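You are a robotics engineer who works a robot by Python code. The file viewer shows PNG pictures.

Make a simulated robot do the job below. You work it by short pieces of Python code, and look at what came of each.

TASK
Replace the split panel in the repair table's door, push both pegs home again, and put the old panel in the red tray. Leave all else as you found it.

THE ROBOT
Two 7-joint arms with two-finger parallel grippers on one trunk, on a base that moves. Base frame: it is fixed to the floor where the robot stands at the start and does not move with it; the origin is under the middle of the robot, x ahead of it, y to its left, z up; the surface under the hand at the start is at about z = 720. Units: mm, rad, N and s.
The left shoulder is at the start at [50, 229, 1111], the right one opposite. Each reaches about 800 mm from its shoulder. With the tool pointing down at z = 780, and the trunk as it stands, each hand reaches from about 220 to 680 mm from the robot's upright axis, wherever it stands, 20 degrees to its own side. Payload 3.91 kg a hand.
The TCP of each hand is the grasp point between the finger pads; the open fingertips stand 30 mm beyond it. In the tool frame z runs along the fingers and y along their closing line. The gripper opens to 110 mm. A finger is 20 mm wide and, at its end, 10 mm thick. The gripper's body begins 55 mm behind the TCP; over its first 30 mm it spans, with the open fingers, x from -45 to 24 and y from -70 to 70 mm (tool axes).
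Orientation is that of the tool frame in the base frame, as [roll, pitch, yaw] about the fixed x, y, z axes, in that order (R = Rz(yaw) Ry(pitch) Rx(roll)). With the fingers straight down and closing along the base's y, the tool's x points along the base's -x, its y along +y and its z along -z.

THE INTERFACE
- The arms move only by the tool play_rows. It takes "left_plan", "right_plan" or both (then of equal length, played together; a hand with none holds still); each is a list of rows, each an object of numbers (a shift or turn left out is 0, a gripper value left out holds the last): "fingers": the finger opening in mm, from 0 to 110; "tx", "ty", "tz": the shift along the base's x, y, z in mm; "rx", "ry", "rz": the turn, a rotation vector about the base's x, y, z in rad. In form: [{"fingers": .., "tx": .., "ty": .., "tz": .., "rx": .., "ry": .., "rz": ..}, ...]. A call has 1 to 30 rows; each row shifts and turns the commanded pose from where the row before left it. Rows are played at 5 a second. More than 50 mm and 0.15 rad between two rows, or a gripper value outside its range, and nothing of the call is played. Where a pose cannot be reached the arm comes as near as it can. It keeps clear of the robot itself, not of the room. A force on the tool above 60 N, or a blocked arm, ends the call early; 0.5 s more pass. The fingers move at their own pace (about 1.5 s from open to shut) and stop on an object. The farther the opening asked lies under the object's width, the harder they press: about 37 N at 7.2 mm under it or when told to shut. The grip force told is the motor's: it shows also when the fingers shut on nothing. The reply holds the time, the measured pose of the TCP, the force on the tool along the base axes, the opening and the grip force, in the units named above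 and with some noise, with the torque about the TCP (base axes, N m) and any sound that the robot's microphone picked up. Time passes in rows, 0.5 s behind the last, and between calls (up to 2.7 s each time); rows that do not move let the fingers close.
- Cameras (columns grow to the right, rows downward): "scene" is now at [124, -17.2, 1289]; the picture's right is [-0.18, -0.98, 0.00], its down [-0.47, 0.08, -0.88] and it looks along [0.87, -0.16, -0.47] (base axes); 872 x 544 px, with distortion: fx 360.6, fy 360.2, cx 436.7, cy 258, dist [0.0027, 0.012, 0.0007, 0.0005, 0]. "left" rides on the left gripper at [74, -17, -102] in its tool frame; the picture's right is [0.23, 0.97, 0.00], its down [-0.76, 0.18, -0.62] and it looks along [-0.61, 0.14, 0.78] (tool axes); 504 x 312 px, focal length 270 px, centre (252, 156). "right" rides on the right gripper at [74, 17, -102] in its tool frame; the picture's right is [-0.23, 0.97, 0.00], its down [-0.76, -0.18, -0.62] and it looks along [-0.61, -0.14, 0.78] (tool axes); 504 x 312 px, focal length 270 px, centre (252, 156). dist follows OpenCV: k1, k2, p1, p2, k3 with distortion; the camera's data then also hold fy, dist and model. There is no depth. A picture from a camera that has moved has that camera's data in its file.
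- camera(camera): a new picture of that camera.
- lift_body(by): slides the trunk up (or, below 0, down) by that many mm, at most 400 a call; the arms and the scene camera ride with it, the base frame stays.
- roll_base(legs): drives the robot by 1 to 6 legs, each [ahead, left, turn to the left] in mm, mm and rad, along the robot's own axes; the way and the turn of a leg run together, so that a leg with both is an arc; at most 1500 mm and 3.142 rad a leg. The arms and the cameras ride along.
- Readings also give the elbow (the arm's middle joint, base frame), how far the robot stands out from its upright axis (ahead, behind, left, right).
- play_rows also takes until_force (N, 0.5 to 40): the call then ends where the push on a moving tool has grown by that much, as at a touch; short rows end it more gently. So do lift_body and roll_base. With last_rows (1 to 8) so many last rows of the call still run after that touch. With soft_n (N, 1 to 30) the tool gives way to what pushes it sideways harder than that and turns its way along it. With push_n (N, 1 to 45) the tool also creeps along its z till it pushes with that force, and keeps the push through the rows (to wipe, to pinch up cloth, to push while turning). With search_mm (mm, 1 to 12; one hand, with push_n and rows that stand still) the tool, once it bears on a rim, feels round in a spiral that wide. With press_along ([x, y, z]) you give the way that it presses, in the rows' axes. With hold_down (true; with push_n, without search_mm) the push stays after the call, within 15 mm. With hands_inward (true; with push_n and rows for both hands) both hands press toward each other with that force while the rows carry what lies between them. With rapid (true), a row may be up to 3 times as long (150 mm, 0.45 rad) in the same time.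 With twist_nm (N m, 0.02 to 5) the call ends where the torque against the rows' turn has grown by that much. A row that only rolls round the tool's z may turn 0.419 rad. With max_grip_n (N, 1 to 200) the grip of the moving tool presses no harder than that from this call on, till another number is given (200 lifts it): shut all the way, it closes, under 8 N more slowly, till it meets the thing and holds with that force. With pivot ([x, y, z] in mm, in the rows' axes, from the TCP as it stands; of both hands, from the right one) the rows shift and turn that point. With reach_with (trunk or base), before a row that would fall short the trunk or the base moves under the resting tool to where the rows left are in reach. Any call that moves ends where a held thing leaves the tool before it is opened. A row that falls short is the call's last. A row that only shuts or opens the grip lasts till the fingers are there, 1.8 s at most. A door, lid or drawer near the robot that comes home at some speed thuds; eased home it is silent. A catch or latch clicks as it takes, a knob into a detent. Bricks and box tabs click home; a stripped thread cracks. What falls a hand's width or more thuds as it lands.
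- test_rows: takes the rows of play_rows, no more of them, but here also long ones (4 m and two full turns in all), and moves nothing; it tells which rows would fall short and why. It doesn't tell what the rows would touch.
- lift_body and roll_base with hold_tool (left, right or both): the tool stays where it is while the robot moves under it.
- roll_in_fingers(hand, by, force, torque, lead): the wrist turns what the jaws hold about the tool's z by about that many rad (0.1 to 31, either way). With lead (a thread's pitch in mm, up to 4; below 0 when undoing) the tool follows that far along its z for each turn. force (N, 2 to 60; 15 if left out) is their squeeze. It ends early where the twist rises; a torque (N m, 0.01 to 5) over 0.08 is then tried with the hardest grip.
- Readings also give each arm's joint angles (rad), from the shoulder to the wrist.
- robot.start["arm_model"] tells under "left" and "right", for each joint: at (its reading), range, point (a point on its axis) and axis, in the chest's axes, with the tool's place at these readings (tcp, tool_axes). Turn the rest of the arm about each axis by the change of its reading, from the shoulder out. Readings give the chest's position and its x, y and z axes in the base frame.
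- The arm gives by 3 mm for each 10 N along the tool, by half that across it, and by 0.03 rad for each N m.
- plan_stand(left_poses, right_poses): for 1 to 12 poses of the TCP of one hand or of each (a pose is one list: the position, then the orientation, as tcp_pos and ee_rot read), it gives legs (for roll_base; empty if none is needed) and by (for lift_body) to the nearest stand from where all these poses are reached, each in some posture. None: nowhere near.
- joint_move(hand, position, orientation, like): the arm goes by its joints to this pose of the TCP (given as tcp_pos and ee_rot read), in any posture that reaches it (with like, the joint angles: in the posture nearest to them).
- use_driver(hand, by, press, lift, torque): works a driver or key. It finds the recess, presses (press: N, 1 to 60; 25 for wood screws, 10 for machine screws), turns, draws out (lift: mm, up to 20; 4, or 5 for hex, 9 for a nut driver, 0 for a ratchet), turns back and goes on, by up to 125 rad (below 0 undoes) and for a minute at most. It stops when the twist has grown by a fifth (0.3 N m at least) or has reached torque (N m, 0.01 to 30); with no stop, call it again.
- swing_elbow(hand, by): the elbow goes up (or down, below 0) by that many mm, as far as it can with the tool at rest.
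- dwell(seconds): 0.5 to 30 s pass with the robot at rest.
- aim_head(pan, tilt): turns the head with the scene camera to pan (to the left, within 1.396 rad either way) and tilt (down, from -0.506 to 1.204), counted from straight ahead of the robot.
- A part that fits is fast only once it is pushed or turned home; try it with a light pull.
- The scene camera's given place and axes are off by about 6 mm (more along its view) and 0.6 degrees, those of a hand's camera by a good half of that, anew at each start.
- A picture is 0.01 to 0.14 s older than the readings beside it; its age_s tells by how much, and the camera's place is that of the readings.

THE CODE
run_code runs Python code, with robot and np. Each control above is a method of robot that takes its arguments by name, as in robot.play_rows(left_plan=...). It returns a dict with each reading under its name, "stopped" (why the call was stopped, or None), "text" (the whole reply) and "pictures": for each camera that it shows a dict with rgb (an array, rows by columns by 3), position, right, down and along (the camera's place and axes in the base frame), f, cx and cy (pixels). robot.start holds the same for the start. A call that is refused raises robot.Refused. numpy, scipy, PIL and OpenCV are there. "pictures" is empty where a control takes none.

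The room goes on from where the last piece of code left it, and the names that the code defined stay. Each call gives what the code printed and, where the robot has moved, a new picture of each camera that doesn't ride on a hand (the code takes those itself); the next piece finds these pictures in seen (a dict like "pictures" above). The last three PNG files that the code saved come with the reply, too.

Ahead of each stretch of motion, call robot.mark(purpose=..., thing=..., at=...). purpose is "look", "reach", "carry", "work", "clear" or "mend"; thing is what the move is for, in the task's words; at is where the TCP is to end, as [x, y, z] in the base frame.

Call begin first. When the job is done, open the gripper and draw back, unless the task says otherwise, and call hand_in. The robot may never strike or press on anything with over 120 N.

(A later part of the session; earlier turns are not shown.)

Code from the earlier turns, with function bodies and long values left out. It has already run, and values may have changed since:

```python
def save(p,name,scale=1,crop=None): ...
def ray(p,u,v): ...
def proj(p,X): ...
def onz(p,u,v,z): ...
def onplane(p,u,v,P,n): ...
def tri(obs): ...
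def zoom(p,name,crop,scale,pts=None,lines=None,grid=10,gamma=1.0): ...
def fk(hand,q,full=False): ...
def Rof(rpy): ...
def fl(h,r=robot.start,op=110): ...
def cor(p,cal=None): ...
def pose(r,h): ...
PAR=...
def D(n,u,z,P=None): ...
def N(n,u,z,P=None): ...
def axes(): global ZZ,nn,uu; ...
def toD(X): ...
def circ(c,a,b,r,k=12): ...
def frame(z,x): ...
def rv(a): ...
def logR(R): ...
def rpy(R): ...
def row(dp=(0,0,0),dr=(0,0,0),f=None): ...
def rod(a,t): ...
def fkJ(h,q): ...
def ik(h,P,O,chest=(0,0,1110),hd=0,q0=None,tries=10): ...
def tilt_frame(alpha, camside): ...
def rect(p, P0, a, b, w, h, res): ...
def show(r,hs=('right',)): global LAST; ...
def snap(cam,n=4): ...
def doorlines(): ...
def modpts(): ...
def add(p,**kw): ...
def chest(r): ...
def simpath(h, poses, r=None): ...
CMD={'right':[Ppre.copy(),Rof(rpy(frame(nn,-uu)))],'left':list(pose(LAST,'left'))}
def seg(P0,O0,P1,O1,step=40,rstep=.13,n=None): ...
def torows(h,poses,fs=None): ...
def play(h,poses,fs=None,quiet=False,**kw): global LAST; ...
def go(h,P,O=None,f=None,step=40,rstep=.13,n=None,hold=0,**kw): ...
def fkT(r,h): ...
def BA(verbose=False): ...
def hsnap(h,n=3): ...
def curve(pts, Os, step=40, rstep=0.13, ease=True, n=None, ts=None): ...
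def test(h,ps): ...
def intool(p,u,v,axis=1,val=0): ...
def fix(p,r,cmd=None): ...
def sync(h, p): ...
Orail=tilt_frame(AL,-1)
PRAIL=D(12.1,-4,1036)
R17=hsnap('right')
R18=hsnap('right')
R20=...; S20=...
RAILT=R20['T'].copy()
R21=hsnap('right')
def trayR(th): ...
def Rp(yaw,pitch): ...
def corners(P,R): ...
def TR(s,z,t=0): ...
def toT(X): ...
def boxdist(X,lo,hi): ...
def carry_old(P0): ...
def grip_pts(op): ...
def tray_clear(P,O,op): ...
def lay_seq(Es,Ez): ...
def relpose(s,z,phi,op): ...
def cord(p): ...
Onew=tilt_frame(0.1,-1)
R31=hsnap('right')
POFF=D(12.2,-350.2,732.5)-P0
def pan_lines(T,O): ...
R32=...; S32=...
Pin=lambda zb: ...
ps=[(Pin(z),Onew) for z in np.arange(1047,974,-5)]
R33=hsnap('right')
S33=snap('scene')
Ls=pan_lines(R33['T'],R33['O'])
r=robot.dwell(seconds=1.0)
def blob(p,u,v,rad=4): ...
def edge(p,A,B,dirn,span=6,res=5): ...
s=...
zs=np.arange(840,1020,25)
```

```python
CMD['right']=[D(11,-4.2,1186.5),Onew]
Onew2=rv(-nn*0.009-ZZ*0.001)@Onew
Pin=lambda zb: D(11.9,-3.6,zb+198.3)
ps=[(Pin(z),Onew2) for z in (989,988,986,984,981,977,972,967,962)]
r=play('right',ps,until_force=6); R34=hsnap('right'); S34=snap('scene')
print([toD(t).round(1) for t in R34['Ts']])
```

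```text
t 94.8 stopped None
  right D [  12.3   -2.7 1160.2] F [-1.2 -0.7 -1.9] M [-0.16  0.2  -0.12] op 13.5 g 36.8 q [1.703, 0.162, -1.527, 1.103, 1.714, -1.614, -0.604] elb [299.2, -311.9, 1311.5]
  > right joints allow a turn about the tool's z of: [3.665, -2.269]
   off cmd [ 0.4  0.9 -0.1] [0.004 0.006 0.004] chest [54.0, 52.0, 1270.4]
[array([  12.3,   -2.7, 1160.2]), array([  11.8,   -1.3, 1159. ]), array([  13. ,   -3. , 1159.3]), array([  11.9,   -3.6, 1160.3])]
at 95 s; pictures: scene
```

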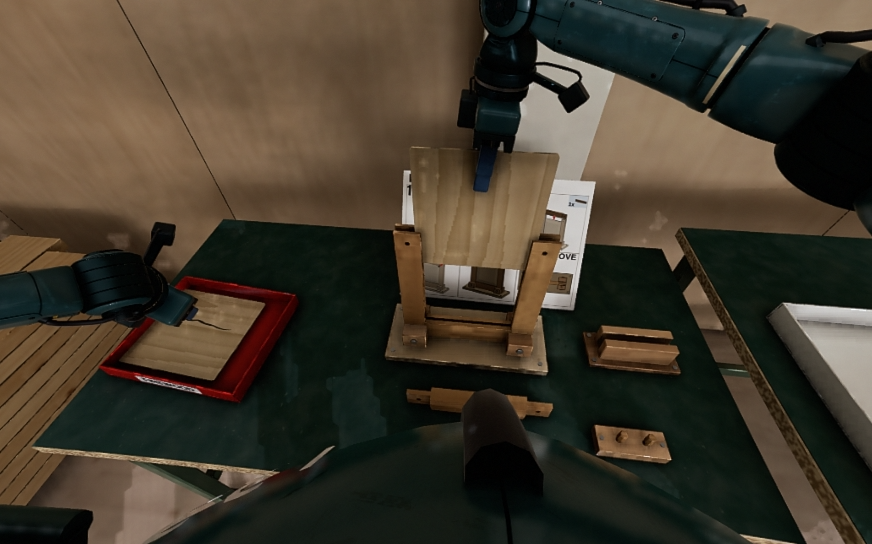

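```python
Onew2=rv(-ZZ*0.004+uu*0.002)@Onew2
Pin=lambda zb: D(11.4,-4.1,zb+198.3)
r=play('right',[(Pin(z),Onew2) for z in (957,949,938,925,911,897,883,870)])
F=np.array(r['right_force'])
if not r['stopped'] and np.linalg.norm(F-[0,0,-2.8])<6:
    r=play('right',[(Pin(z),Onew2) for z in (860,846,832,819,808,801)])
R35=hsnap('right'); S35=snap('scene'); print([toD(t).round(1) for t in R35['Ts']])
zoom(cor(S35),'a.png',(380,150,600,370),5,gamma=.7)
zoom(cor(R35),'b.png',(190,0,330,130),6,gamma=.9)
```

```text
t 97.0 stopped None
  right D [  12.4   -2.3 1068. ] F [ 0.5  0.2 -3.6] M [ 0.13 -0.09  0.05] op 13.5 g 36.7 q [1.564, 0.187, -1.607, 1.157, 1.634, -1.456, -0.583] elb [302.7, -323.1, 1268.2]
  > right joints allow a turn about the tool's z of: [3.491, -2.269]
   off cmd [ 1.   1.8 -0.3] [ 0.004 -0.    -0.003] chest [54.3, 52.0, 1270.4]
t 98.7 stopped None
  right D [ 13.6  -4.3 998.7] F [-3.3 -0.2 -2.7] M [ 0.02 -0.    0.1 ] op 13.5 g 37.1 q [1.443, 0.164, -1.639, 1.103, 1.557, -1.36, -0.614] elb [300.4, -316.2, 1229.5]
  > right joints allow a turn about the tool's z of: [3.491, -2.269]
   off cmd [ 2.2 -0.2 -0.6] [0.003 0.004 0.001] chest [54.1, 53.1, 1271.0]
[array([ 13.6,  -4.3, 998.7]), array([ 11.1,  -2.9, 998.1]), array([ 12.4,  -2.7, 998.9]), array([ 11.4,  -4.1, 999.3])]
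at 99 s; pictures: scene, a.png, b.png
```

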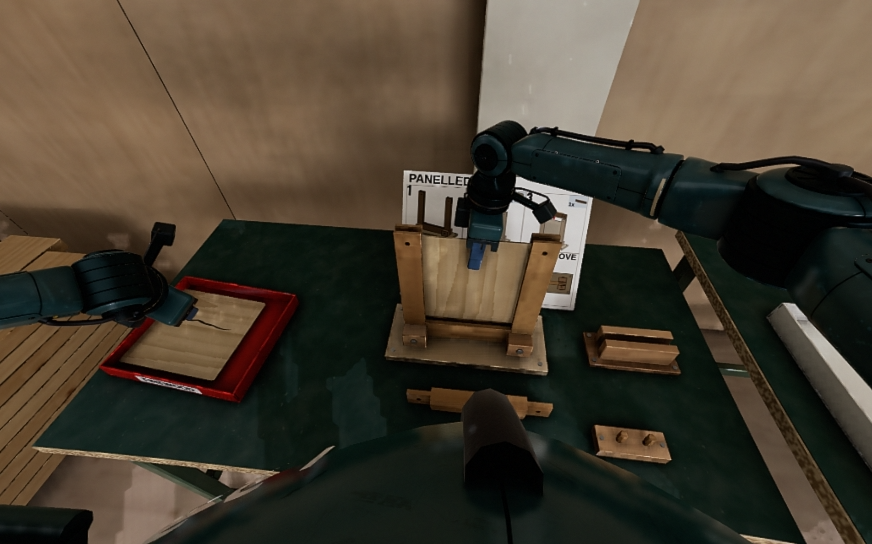

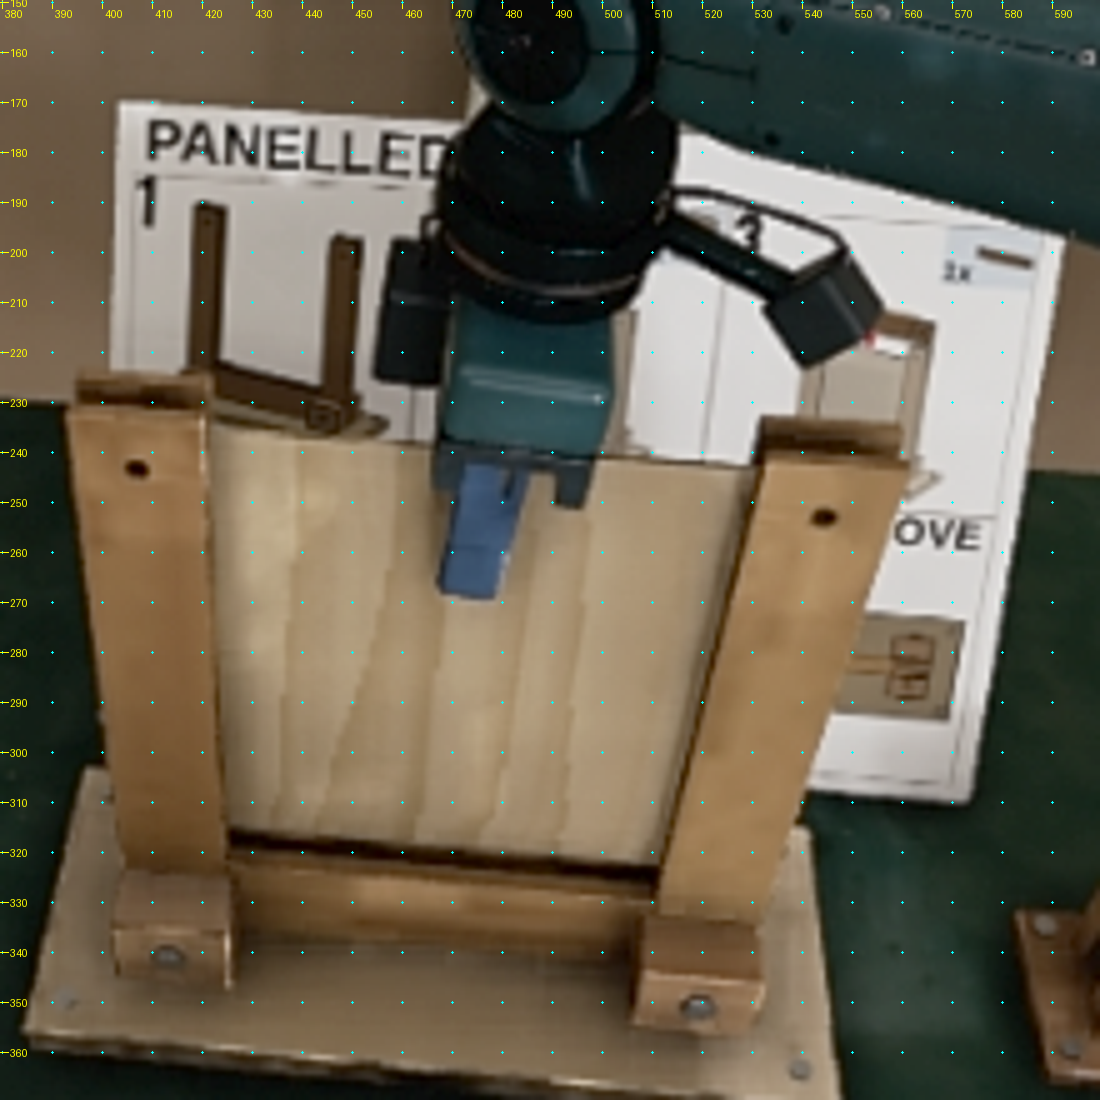

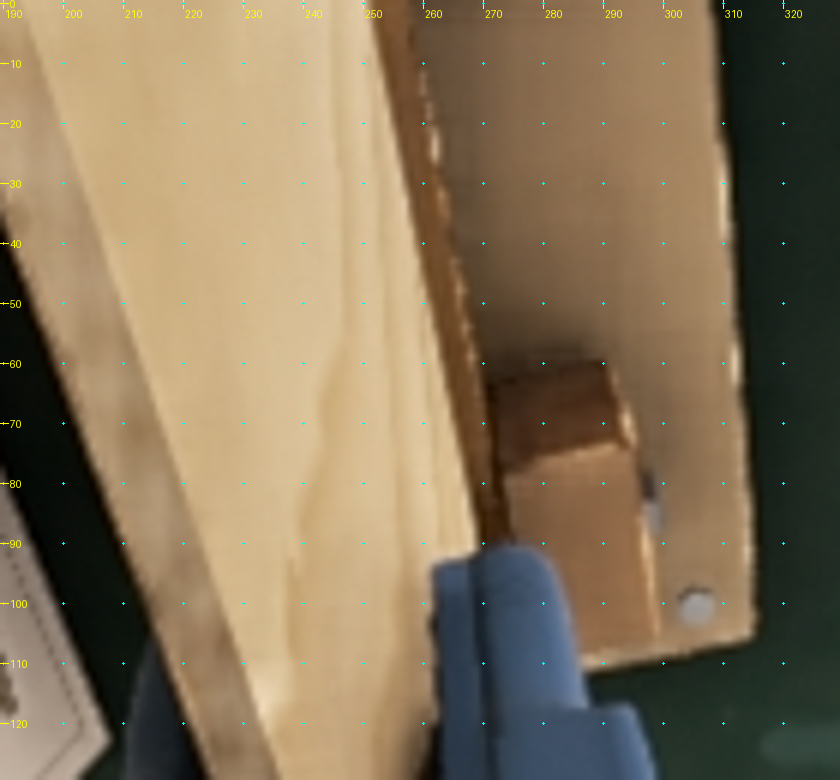

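```python
Pin=lambda zb: D(10.6,-4.1,zb+198.3)
r=play('right',[(Pin(z),Onew2) for z in (797,792,788,785,782,780,778,776.5,775,773.5,772,770.5,769)],until_force=9)
R36=hsnap('right'); S36=snap('scene'); print([toD(t).round(1) for t in R36['Ts']])
s=cor(S36); print('top',[round(1000+edge(s,D(14,u,1000),D(14,u+20,1000),ZZ,5),1) for u in (62,40,-60,-82)])
s=cor(S20); print('old top',[round(1000+edge(s,D(14,u,1000),D(14,u+20,1000),ZZ,5),1) for u in (62,40,-60,-82)])
zoom(cor(S36),'a.png',(380,170,600,370),5,gamma=.7)
```

```text
t 101.5 stopped stopped in row 11 (right hand): the force on the tool changed by as much as was asked; the commanded pose now lies on the row's line, as far along as the tool got
  right D [ 11.7  -3.4 976.9] F [ 0.1  0.7 -2.5] M [ 0.04 -0.06  0.08] op 13.5 g 36.9 q [1.415, 0.155, -1.67, 1.086, 1.548, -1.316, -0.618] elb [305.4, -308.9, 1219.3]
  > right joints allow a turn about the tool's z of: [3.491, -2.269]
  > stopped in row 11 (right hand): the force on the tool changed by as much as was asked; the commanded pose now lies on the row's line, as far along as the tool got
   off cmd [1.1 0.7 9.6] [ 0.002 -0.001 -0.002] chest [54.4, 52.9, 1271.5]
[array([ 11.7,  -3.4, 976.9]), array([ 10.6,  -3. , 976.6]), array([ 11.2,  -2.6, 976.8]), array([ 11.7,  -3.4, 976.9])]
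top [np.float64(998.5), np.float64(998.5), np.float64(1001.6), np.float64(1001.4)]
old top [np.float64(998.1), np.float64(998.1), np.float64(1001.2), np.float64(1001.4)]
at 101 s; pictures: scene, a.png
```

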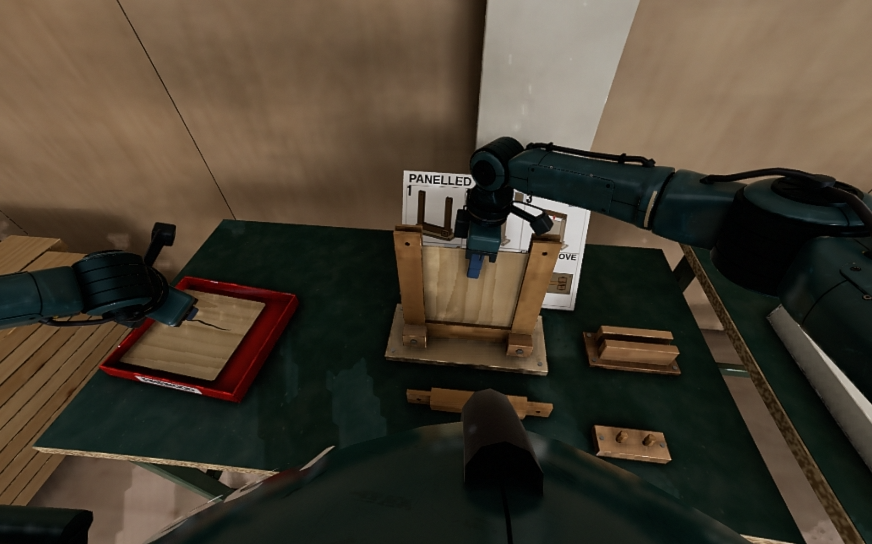

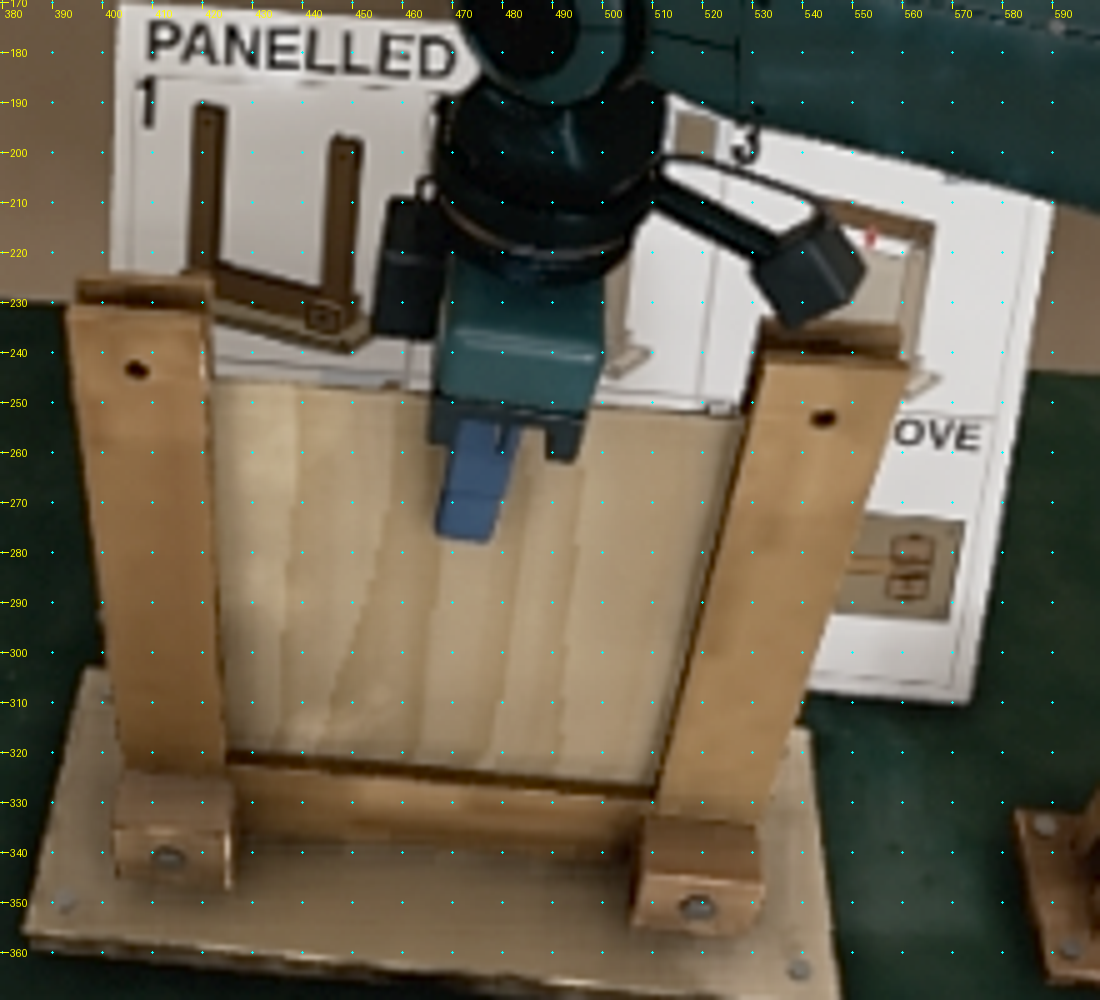

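```python
CMD['right']=[R36['T'].copy(),R36['O'].copy()]
P0,O0=CMD['right']
robot.mark(purpose='clear',thing='the new panel',at=(P0+ZZ*70).tolist())
r=play('right',[(P0+ZZ*d,O0) for d in (0,10,36,70)],44)
R37=hsnap('right'); zoom(cor(R37),'a.png',(170,0,340,215),5,gamma=.9,lines=doorlines())
P0=CMD['right'][0].copy(); P1=RAILT+ZZ*54
ps=curve([P0,D(-10,-4,1095),D(-190,-25,1110),P1+ZZ*130,P1],[O0,O0,Orail,Orail],ts=[0,.4,.85,1],step=45)
print([toD(P).round().tolist() for P,O in ps])
robot.mark(purpose='reach',thing='the top rail of the door',at=RAILT.tolist())
G=np.array([[boxdist(np.array([toD(x) for x in P+grip_pts(44)@O.T]),lo,hi).min() for lo,hi in (((0,90,720),(24,135,1037)),((0,-135,720),(24,-90,1037)),((5,-90,720),(19,90,1001)))] for P,O in ps]); print(G.min(1).round())
if G.min()>12 and test('right',ps):
    r=play('right',ps); R38=hsnap('right'); print([toD(t).round(1) for t in R38['Ts']],toD(R21['T']))
    zoom(cor(R38),'b.png',(150,0,350,215),5,gamma=.8)
    zoom(cor(R21),'c.png',(150,0,350,215),5,gamma=.8)
```

```text
t 103.2 stopped None
  right D [   9.8   -2.6 1048.5] F [1.  0.3 0.1] M [-0.02 -0.02  0.  ] op 43.3 g 0.1 q [1.515, 0.185, -1.599, 1.161, 1.588, -1.436, -0.578] elb [300.1, -322.6, 1253.6]
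  > right joints allow a turn about the tool's z of: [3.491, -2.269]
   off cmd [-1.4  0.7  1.8] [-0.001 -0.001 -0.001] chest [54.3, 53.0, 1271.5]
[[2.0, -4.0, 1058.0], [-24.0, -7.0, 1071.0], [-65.0, -12.0, 1074.0], [-103.0, -18.0, 1057.0], [-128.0, -24.0, 1025.0], [-140.0, -27.0, 985.0], [-144.0, -30.0, 944.0], [-144.0, -32.0, 902.0], [-142.0, -33.0, 860.0], [-140.0, -33.0, 831.0], [-140.0, -33.0, 817.0]]
[27. 39. 56. 79. 77. 75. 75. 74. 72. 71. 70.]
11 rows: every row is in reach
t 105.9 stopped None
  right D [-140.3  -35.2  816.2] F [-0.1  0.5  0.3] M [-0.05 -0.02  0.02] op 43.3 g 0.0 q [1.091, 0.456, -1.836, 1.59, 1.178, -0.864, -0.304] elb [219.1, -375.9, 1132.1]
  > right joints allow a turn about the tool's z of: [4.014, -2.793]
   off cmd [-0.1 -2.1 -0.8] [0.004 0.001 0.002] chest [54.4, 52.5, 1272.2]
[array([-140.3,  -35.2,  816.2]), array([-141.8,  -33.9,  817.2]), array([-140.9,  -34.3,  817.9]), array([-140.3,  -33.1,  817. ])] [-138.745  -32.35   817.161]
at 106 s; pictures: scene, a.png, b.png, c.png
```

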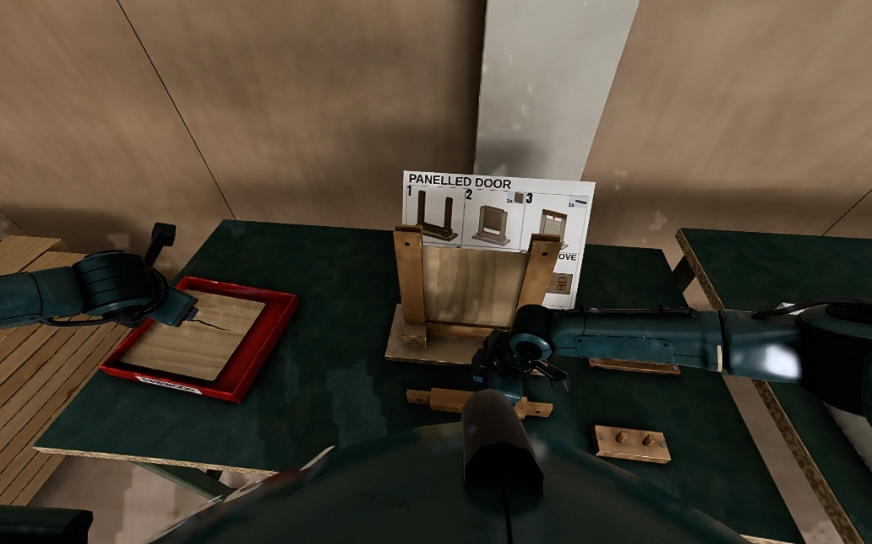

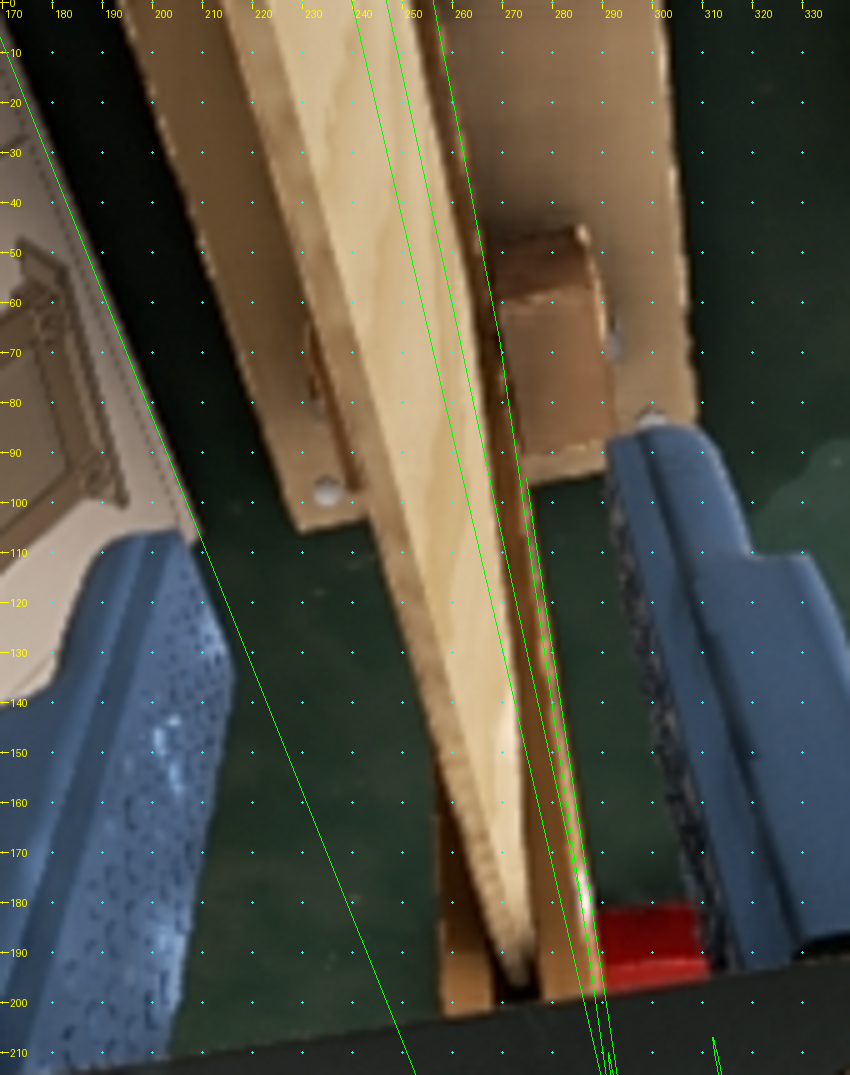

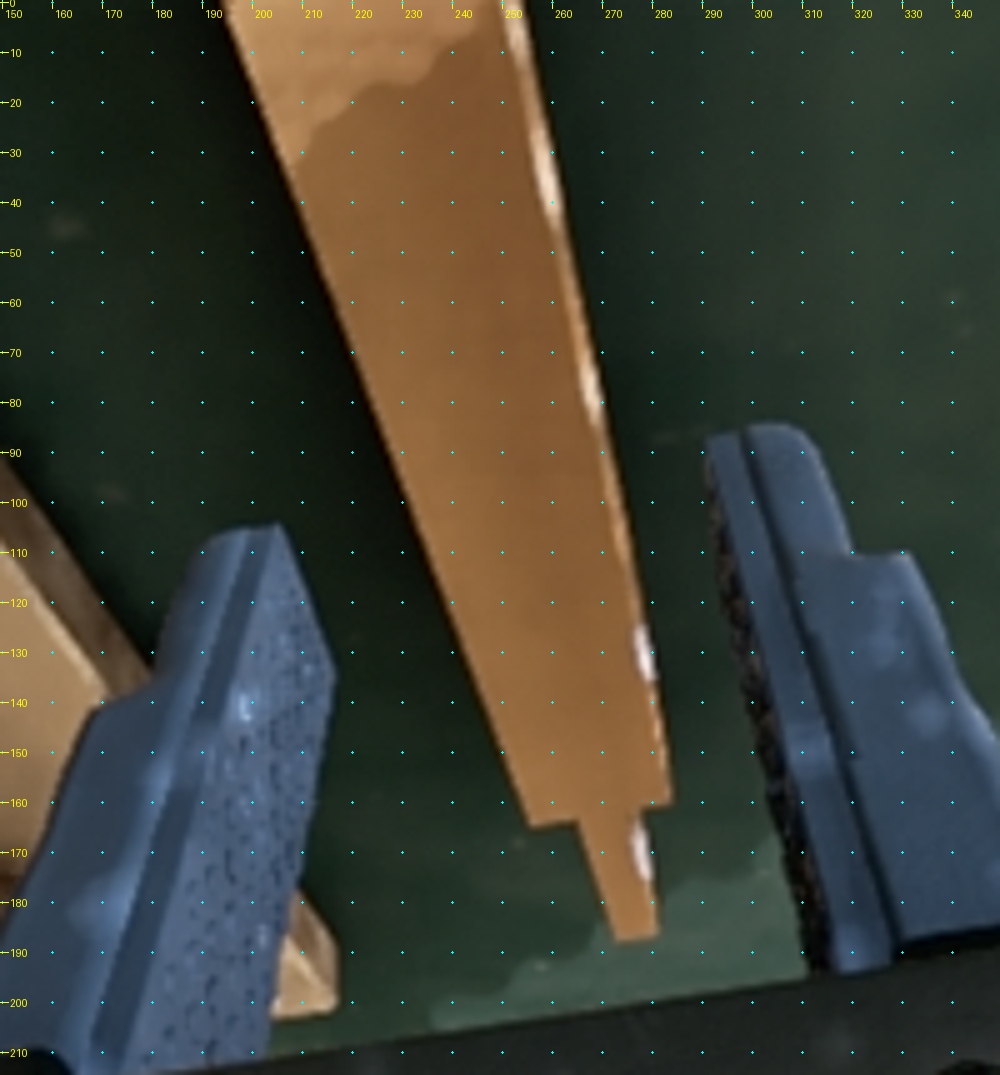

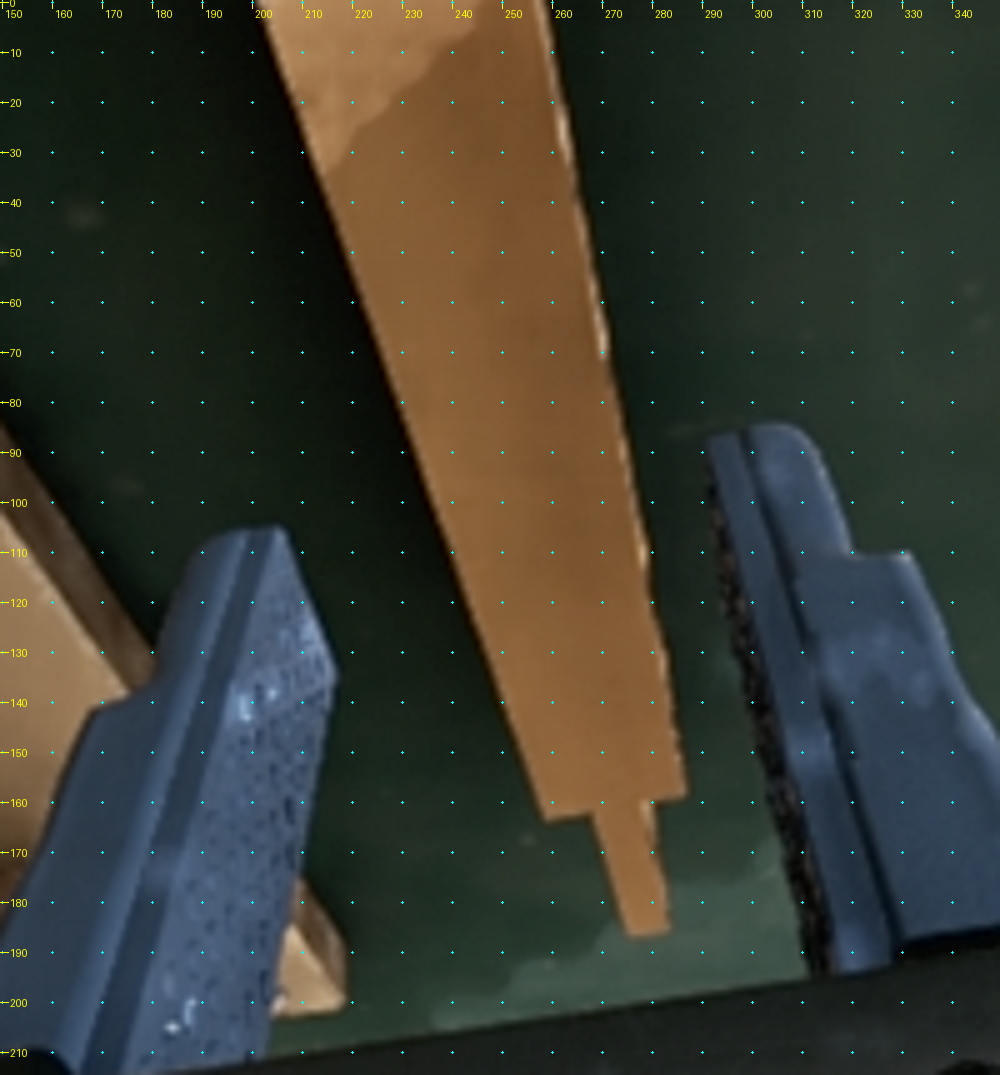

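```python
for u,v in ((255.6,165.2),(284.2,160.2),(272.6,188),(281.6,186.6)): print(toD(onz(cor(R38),u,v,764.3)).round(1))
CMD['right']=[R38['T'].copy(),rv(logR(R38['O']@Orail.T)*.7)@Orail]
ps=seg(*CMD['right'],RAILT,Orail,n=4)
r=play('right',ps+[ps[-1]]*2,[44,42,38,38,0,0]); R39=hsnap('right'); print([toD(t).round(1) for t in R39['Ts']])
if 22<r['right_opening']<25:
    CMD['right'][0]=(R39['T']*2+R39['Ts'][2])/3; P0=CMD['right'][0].copy(); ROFF=D(-140.3,-28,0)-P0; ROFF=uu*(ROFF@uu)+ZZ*(719.7-P0[2]); print(ROFF@uu,ROFF[2])
    P1=D(11.7,0,1050)-ROFF
    way=[P0+ZZ*d for d in (5,18,42)]+[D(-141,-31,845),D(-142,-29,888),D(-142,-26,931),D(-141,-23,974),D(-138,-20,1016),D(-128,-16,1056),D(-106,-12,1088),D(-72,-8,1104),D(-36,-6,1107),D(-8,-5,1104),D(7,-5,1099),P1]
    ps=[(P,Orail) for P in way]
    robot.mark(purpose='carry',thing='the top rail of the door',at=PRAIL.tolist())
    if test('right',ps):
        r=play('right',ps); R40=hsnap('right'); S40=snap('scene',6); print([toD(t).round(1) for t in R40['Ts']])
        zoom(cor(S40),'a.png',(380,170,580,270),8,gamma=.7)
        zoom(cor(R40),'b.png',(200,0,320,110),7,gamma=.8,pts=modpts())
        zoom(cor(R18),'c.png',(200,0,320,110),7,gamma=.8,pts=modpts())
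```

```text
[-128.    61.2  764.3]
[-152.8   60.8  764.3]
[-136.1  106.2  764.3]
[-145.1  106.2  764.3]
t 107.8 stopped None
  right D [-139.7  -32.7  764.8] F [-0.5  0.2  0.3] M [ 0.03 -0.02  0.02] op 23.6 g 36.9 q [0.995, 0.382, -1.85, 1.408, 1.164, -0.787, -0.379] elb [223.4, -356.7, 1106.0]
  > left_mean force: [-0.12, -0.12, 0.05]
  > right_mean force: [-0.13, 0.52, 0.4]
  > right joints allow a turn about the tool's z of: [4.014, -2.793]
   off cmd [0.6 0.4 1.8] [-0.005 -0.001 -0.   ] chest [54.4, 52.5, 1272.2]
[array([-139.7,  -32.7,  764.8]), array([-140.3,  -32.2,  762.1]), array([-139.3,  -33.1,  764.6]), array([-140.3,  -33.1,  763. ])]
4.679185600057063 -44.12881988316508
15 rows: every row is in reach
t 111.2 stopped None
  right D [  13.1   -2.5 1095. ] F [-0.1  0.1 -0.8] M [ 0.02 -0.   -0.02] op 23.6 g 36.7 q [1.548, 0.281, -1.515, 1.23, 1.691, -1.386, -0.62] elb [287.1, -345.4, 1266.8]
  > right joints allow a turn about the tool's z of: [3.665, -2.269]
   off cmd [1.4 2.2 0.9] [-0.005 -0.001 -0.   ] chest [54.8, 53.0, 1271.0]
[array([  13.1,   -2.5, 1095. ]), array([  12.4,   -2.8, 1093.6]), array([  13.2,   -3.1, 1093. ]), array([  11.7,   -4.7, 1094.1])]
at 111 s; pictures: scene, a.png, b.png, c.png
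```

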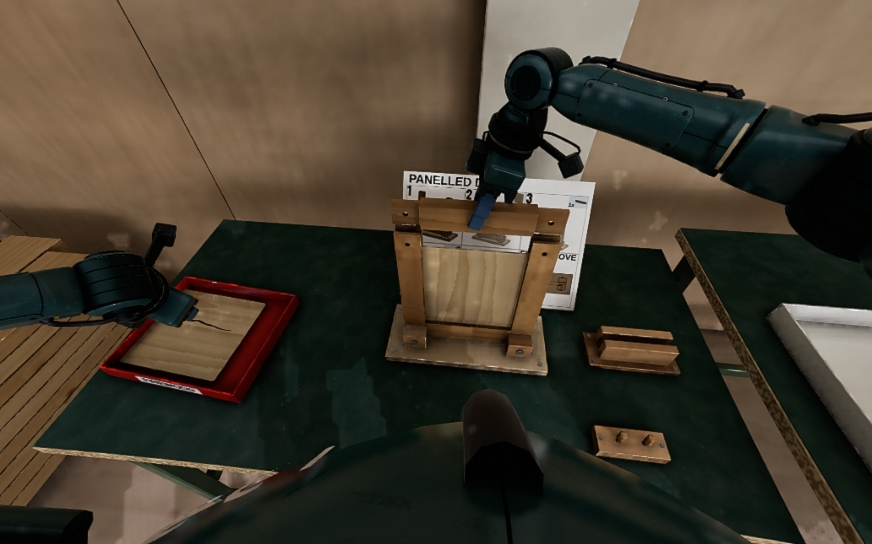

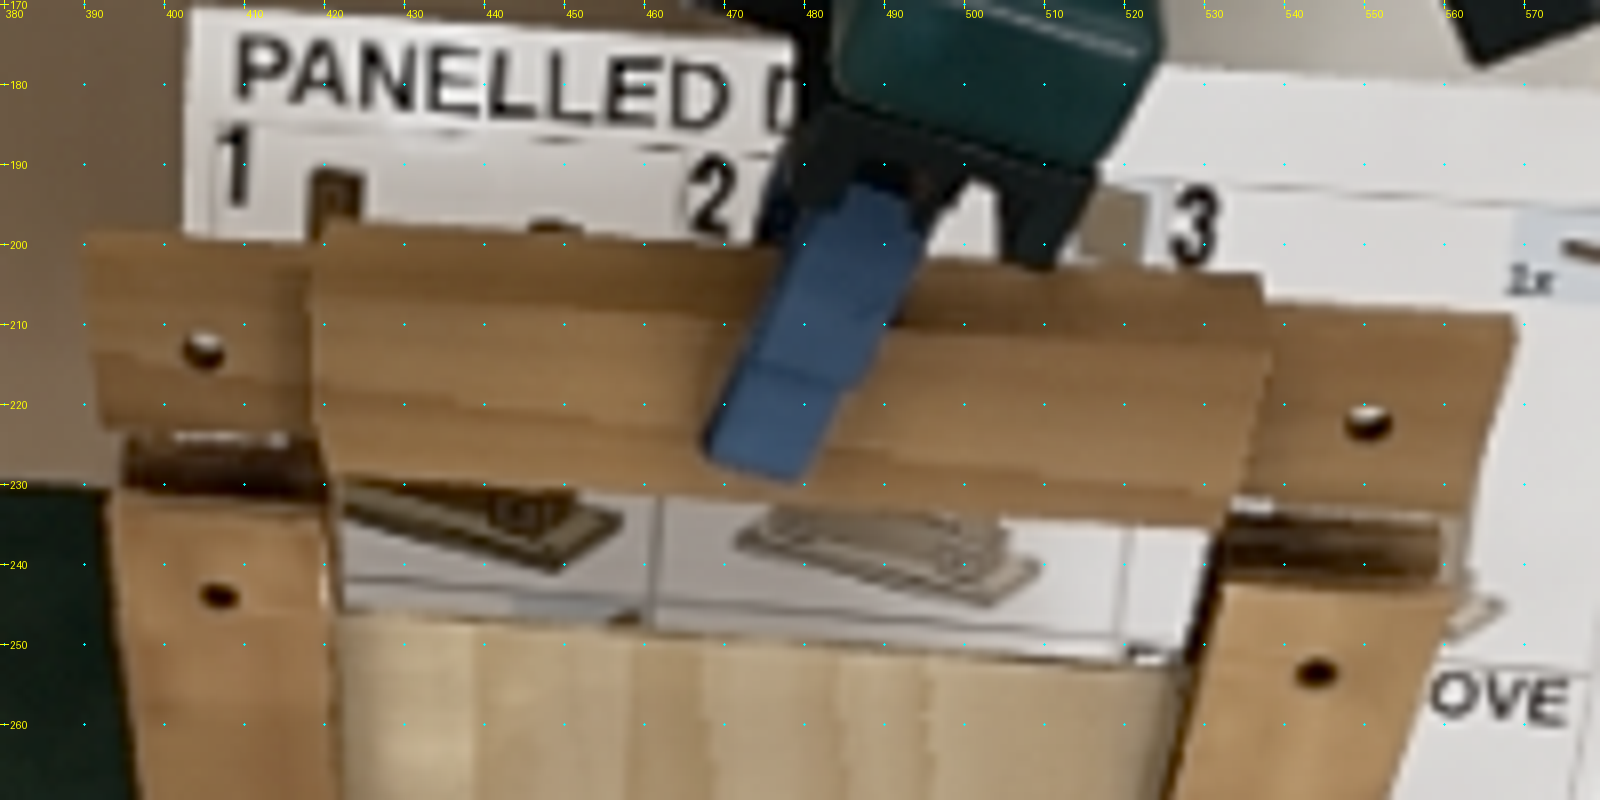

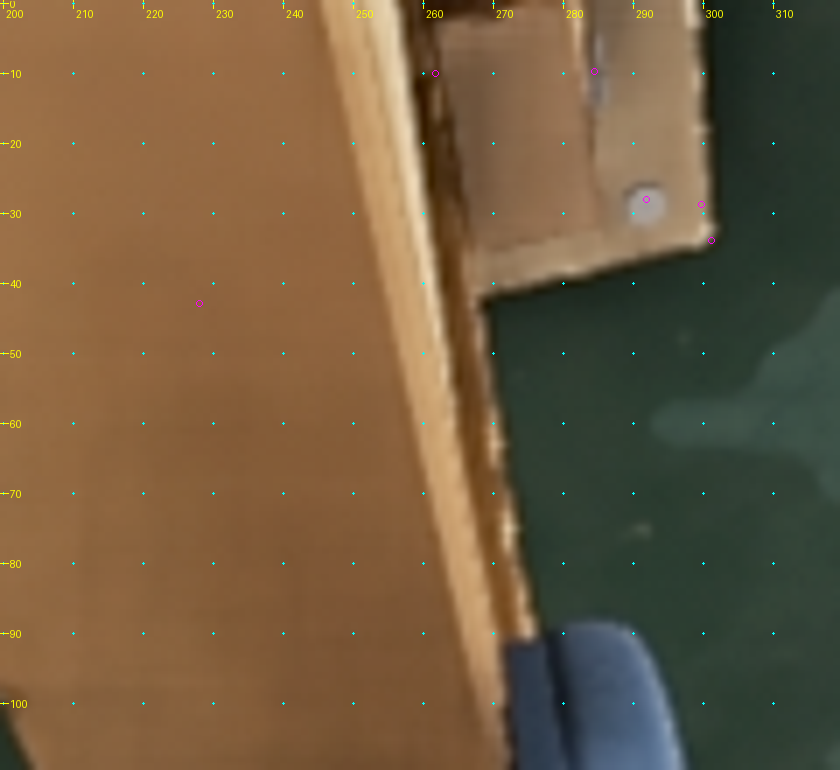

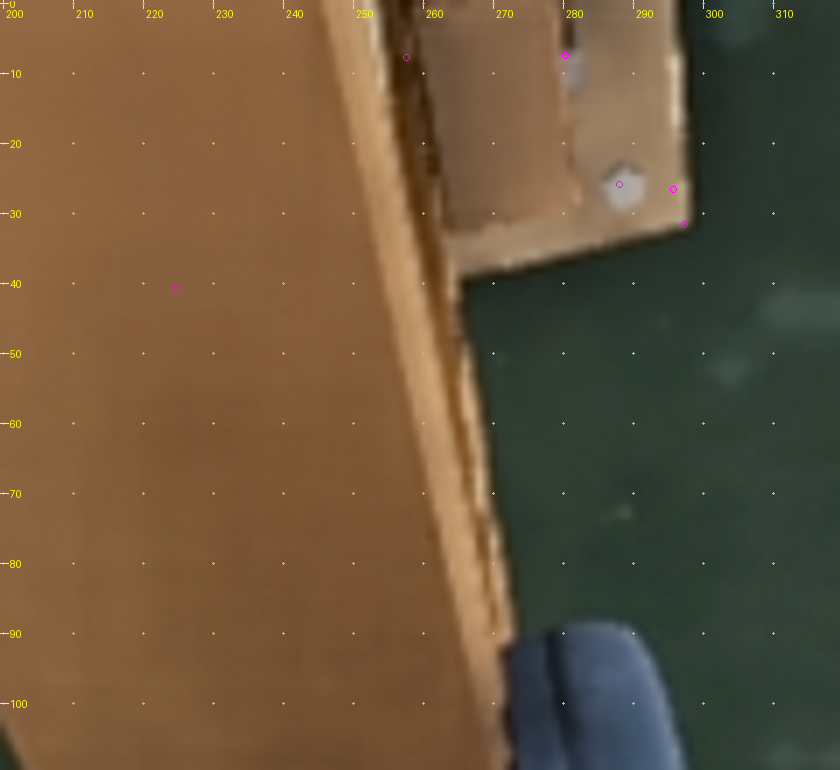

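```python
s=cor(S40)
print([toD(onplane(s,*blob(S40,u,v),D(0,0,0),nn)).round(1) for u,v in ((406.9,244),(544,253.6))])
print([toD(onplane(s,u,v,D(8.5,0,0),nn)).round(1) for u,v in ((405,213.35),(550.45,222.45))])
print('tenon ends',135+edge(s,D(9,135,1056),D(9,135,1090),uu,5),-135+edge(s,D(9,-135,1056),D(9,-135,1090),uu,5))
print('stile',135+edge(s,D(0,135,985),D(0,135,1030),uu,4),-135+edge(s,D(0,-135,985),D(0,-135,1030),uu,4))
q=cor(R40)
print('front face of left stile by hand camera',[toD(onplane(q,u,v,D(0,135,0),uu)).round(1) for u,v in ((276.6,90),(272.5,68),(268.6,44))])
q=cor(R17)
print('same, rail in place',[toD(onplane(q,u,v,D(0,135,0),uu)).round(1) for u,v in ((274,89),(269,63))])
print([(np.array([nn,uu,ZZ])@logR(p['O']@Orail.T)).round(4) for p in (R17,R20,R39,R40)], np.array([nn,uu,ZZ])@Orail[:,1])
```

```text
[array([  -0. ,  112.3, 1014.7]), array([  -0. , -113.4, 1014.9])]
[array([   8.5,  112.9, 1073.4]), array([   8.5, -111.6, 1073.7])]
tenon ends 135.790322812383 -134.89563362425966
stile 134.3529710761144 -135.26989025428952
front face of left stile by hand camera [array([ -1.8, 135. , 903.9]), array([ -1.2, 135. , 858.5]), array([ -1.3, 135. , 800.6])]
same, rail in place [array([ -1. , 135. , 841.5]), array([  0.1, 135. , 786.4])]
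[array([-0.   ,  0.002,  0.001]), array([-0.   ,  0.003,  0.003]), array([-0.005, -0.002, -0.001]), array([-0.005, -0.   ,  0.   ])] [-1. -0.  0.]
at 111 s; pictures: none, as the robot has not moved
```

```python
P0=CMD['right'][0].copy()-uu*1.15-nn*0.9
ps=[(P0-ZZ*d,Orail) for d in (4,8,11,13,15,18,22,27,32,37,42,46,49,52,54,56,58,59.5,61,62.5,64,65.5)]
r=play('right',ps,until_force=10); R41=hsnap('right'); S41=snap('scene',6); print([toD(t).round(1) for t in R41['Ts']])
zoom(cor(S41),'a.png',(380,190,580,290),8,gamma=.7)
```

```text
t 116.0 stopped stopped in row 21 (right hand): the force on the tool changed by as much as was asked; the commanded pose now lies on the row's line, as far along as the tool got
  right D [  11.1   -4.8 1036.8] F [-0.1  0.6  0.4] M [0.02 0.02 0.02] op 23.6 g 37.1 q [1.447, 0.281, -1.539, 1.223, 1.62, -1.304, -0.637] elb [282.3, -341.7, 1236.2]
  > right joints allow a turn about the tool's z of: [3.665, -2.269]
  > stopped in row 21 (right hand): the force on the tool changed by as much as was asked; the commanded pose now lies on the row's line, as far along as the tool got
   off cmd [0.3 1.  8.2] [-0.005 -0.001 -0.002] chest [54.6, 53.1, 1270.9]
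[array([  11.1,   -4.8, 1036.8]), array([  11.2,   -4.4, 1035.8]), array([  12.2,   -4. , 1035.9]), array([  11.1,   -4.8, 1036.8])]
at 116 s; pictures: scene, a.png
```

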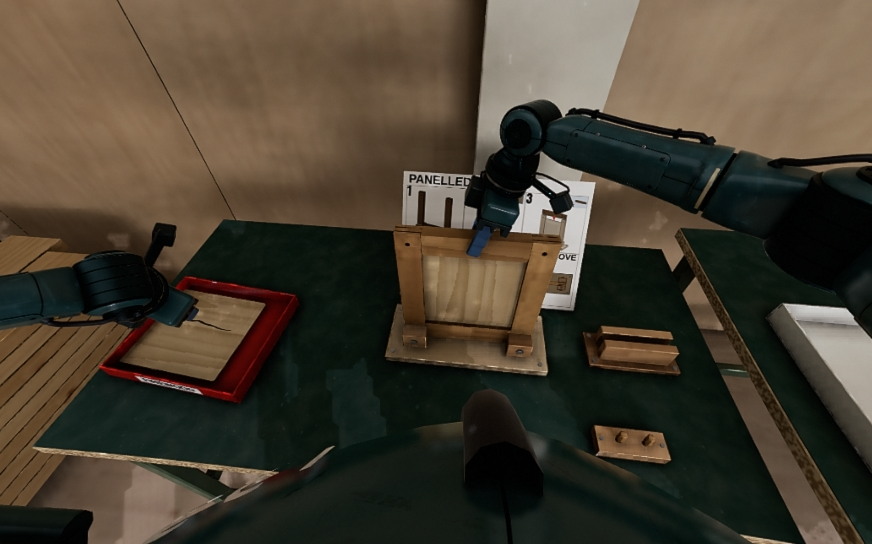

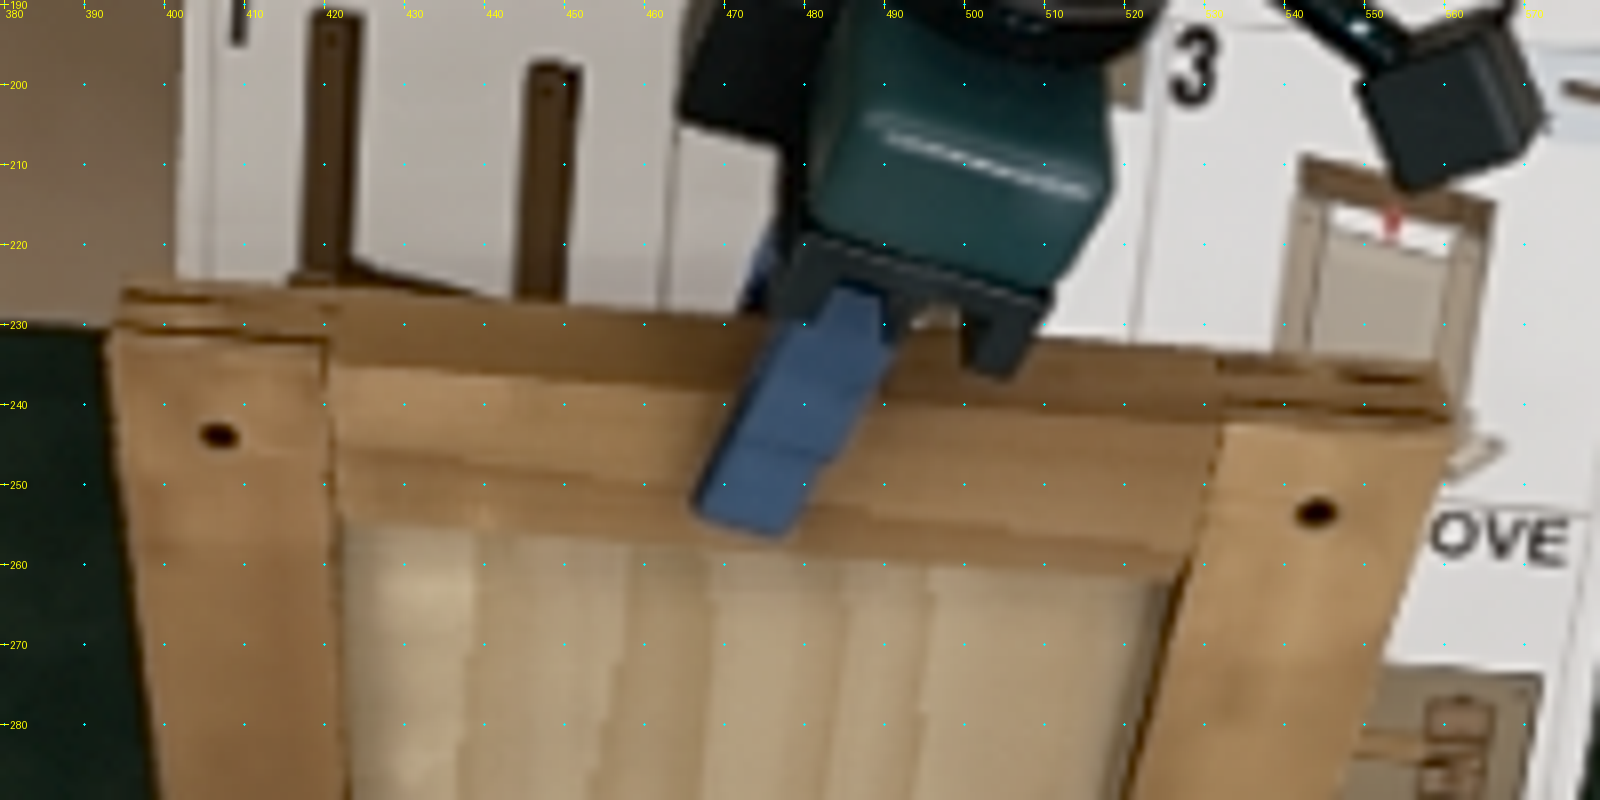

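```python
CMD['right']=[R41['T'].copy(),rv(-nn*0.003)@Orail]
P0,O0=CMD['right']
robot.mark(purpose='clear',thing='the top rail of the door',at=(P0+ZZ*50).tolist())
r=play('right',[(P0+ZZ*d,O0) for d in (0,8,28,50)],44)
R42=hsnap('right'); zoom(cor(R42),'a.png',(170,0,340,215),5,gamma=.9,lines=doorlines())
Opeg=frame(nn,-uu); Odown=frame(-ZZ,-uu)
H2=D(PAR['hn'],PAR['hu']-PAR['hd'],789); H1=D(PAR['hn'],PAR['hu']+PAR['hd'],789)
P0=CMD['right'][0].copy(); P1=H2+ZZ*30
ps=curve([P0,D(-110,-40,1125),D(-190,-280,1040),P1+ZZ*110,P1],[O0,Odown,Odown],ts=[0,.8,1],step=45)
def clear(ps,op,extra=None):
    g=grip_pts(op) if extra is None else np.r_[grip_pts(op),extra]
    return np.array([min(boxdist(np.array([toD(x) for x in P+g@O.T]),lo,hi).min() for lo,hi in (((0,-135,720),(24,135,1037)),((-58,-171,720),(82,171,780)),((-18,-120,1007),(0,-105,1022)),((-186,-285,740),(-172,-270,772)))) for P,O in ps]).round()
print(clear(ps,44))
robot.mark(purpose='reach',thing='the right peg',at=H2.tolist())
if test('right',ps):
    r=play('right',ps,[44]*3+[28]*(len(ps)-3)); R43=hsnap('right'); print([toD(t).round(1) for t in R43['Ts']])
    Ls=circ(H2*[1,1,0]+ZZ*771.5,nn,uu,5.2)+circ(H1*[1,1,0]+ZZ*771.5,nn,uu,5.2)
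    zoom(cor(R43),'b.png',(195,20,305,180),8,gamma=.8,pts=modpts(),lines=Ls)
```

```text
t 117.6 stopped None
  right D [  12.6   -7.3 1086.3] F [-0.5  0.8 -0.3] M [-0.01 -0.03 -0.01] op 43.7 g 0.1 q [1.515, 0.29, -1.489, 1.241, 1.655, -1.391, -0.618] elb [283.7, -347.3, 1256.8]
  > right joints allow a turn about the tool's z of: [3.665, -2.269]
   off cmd [ 1.4 -2.7 -0. ] [-0.002 -0.002 -0.003] chest [54.7, 53.0, 1271.0]
[ 22.  26.  38.  51.  65.  85.  99. 110. 130. 145. 107.  68.  45.  36.]
14 rows: every row is in reach
t 120.7 stopped None
  right D [-176.7 -323.5  817.8] F [-0.6  0.5 -0.3] M [ 0.01 -0.03  0.01] op 27.6 g 0.0 q [1.082, 1.107, -1.864, 1.789, 1.127, -0.934, -0.693] elb [60.8, -477.9, 1194.5]
  > right joints allow a turn about the tool's z of: [3.84, -2.443]
   off cmd [ 2.  -0.6 -1.2] [0.002 0.006 0.   ] chest [54.6, 53.0, 1271.0]
[array([-176.7, -323.5,  817.8]), array([-178.8, -323.7,  818.6]), array([-177.3, -322.9,  816.8]), array([-178.7, -322.9,  819. ])]
at 121 s; pictures: scene, a.png, b.png
```

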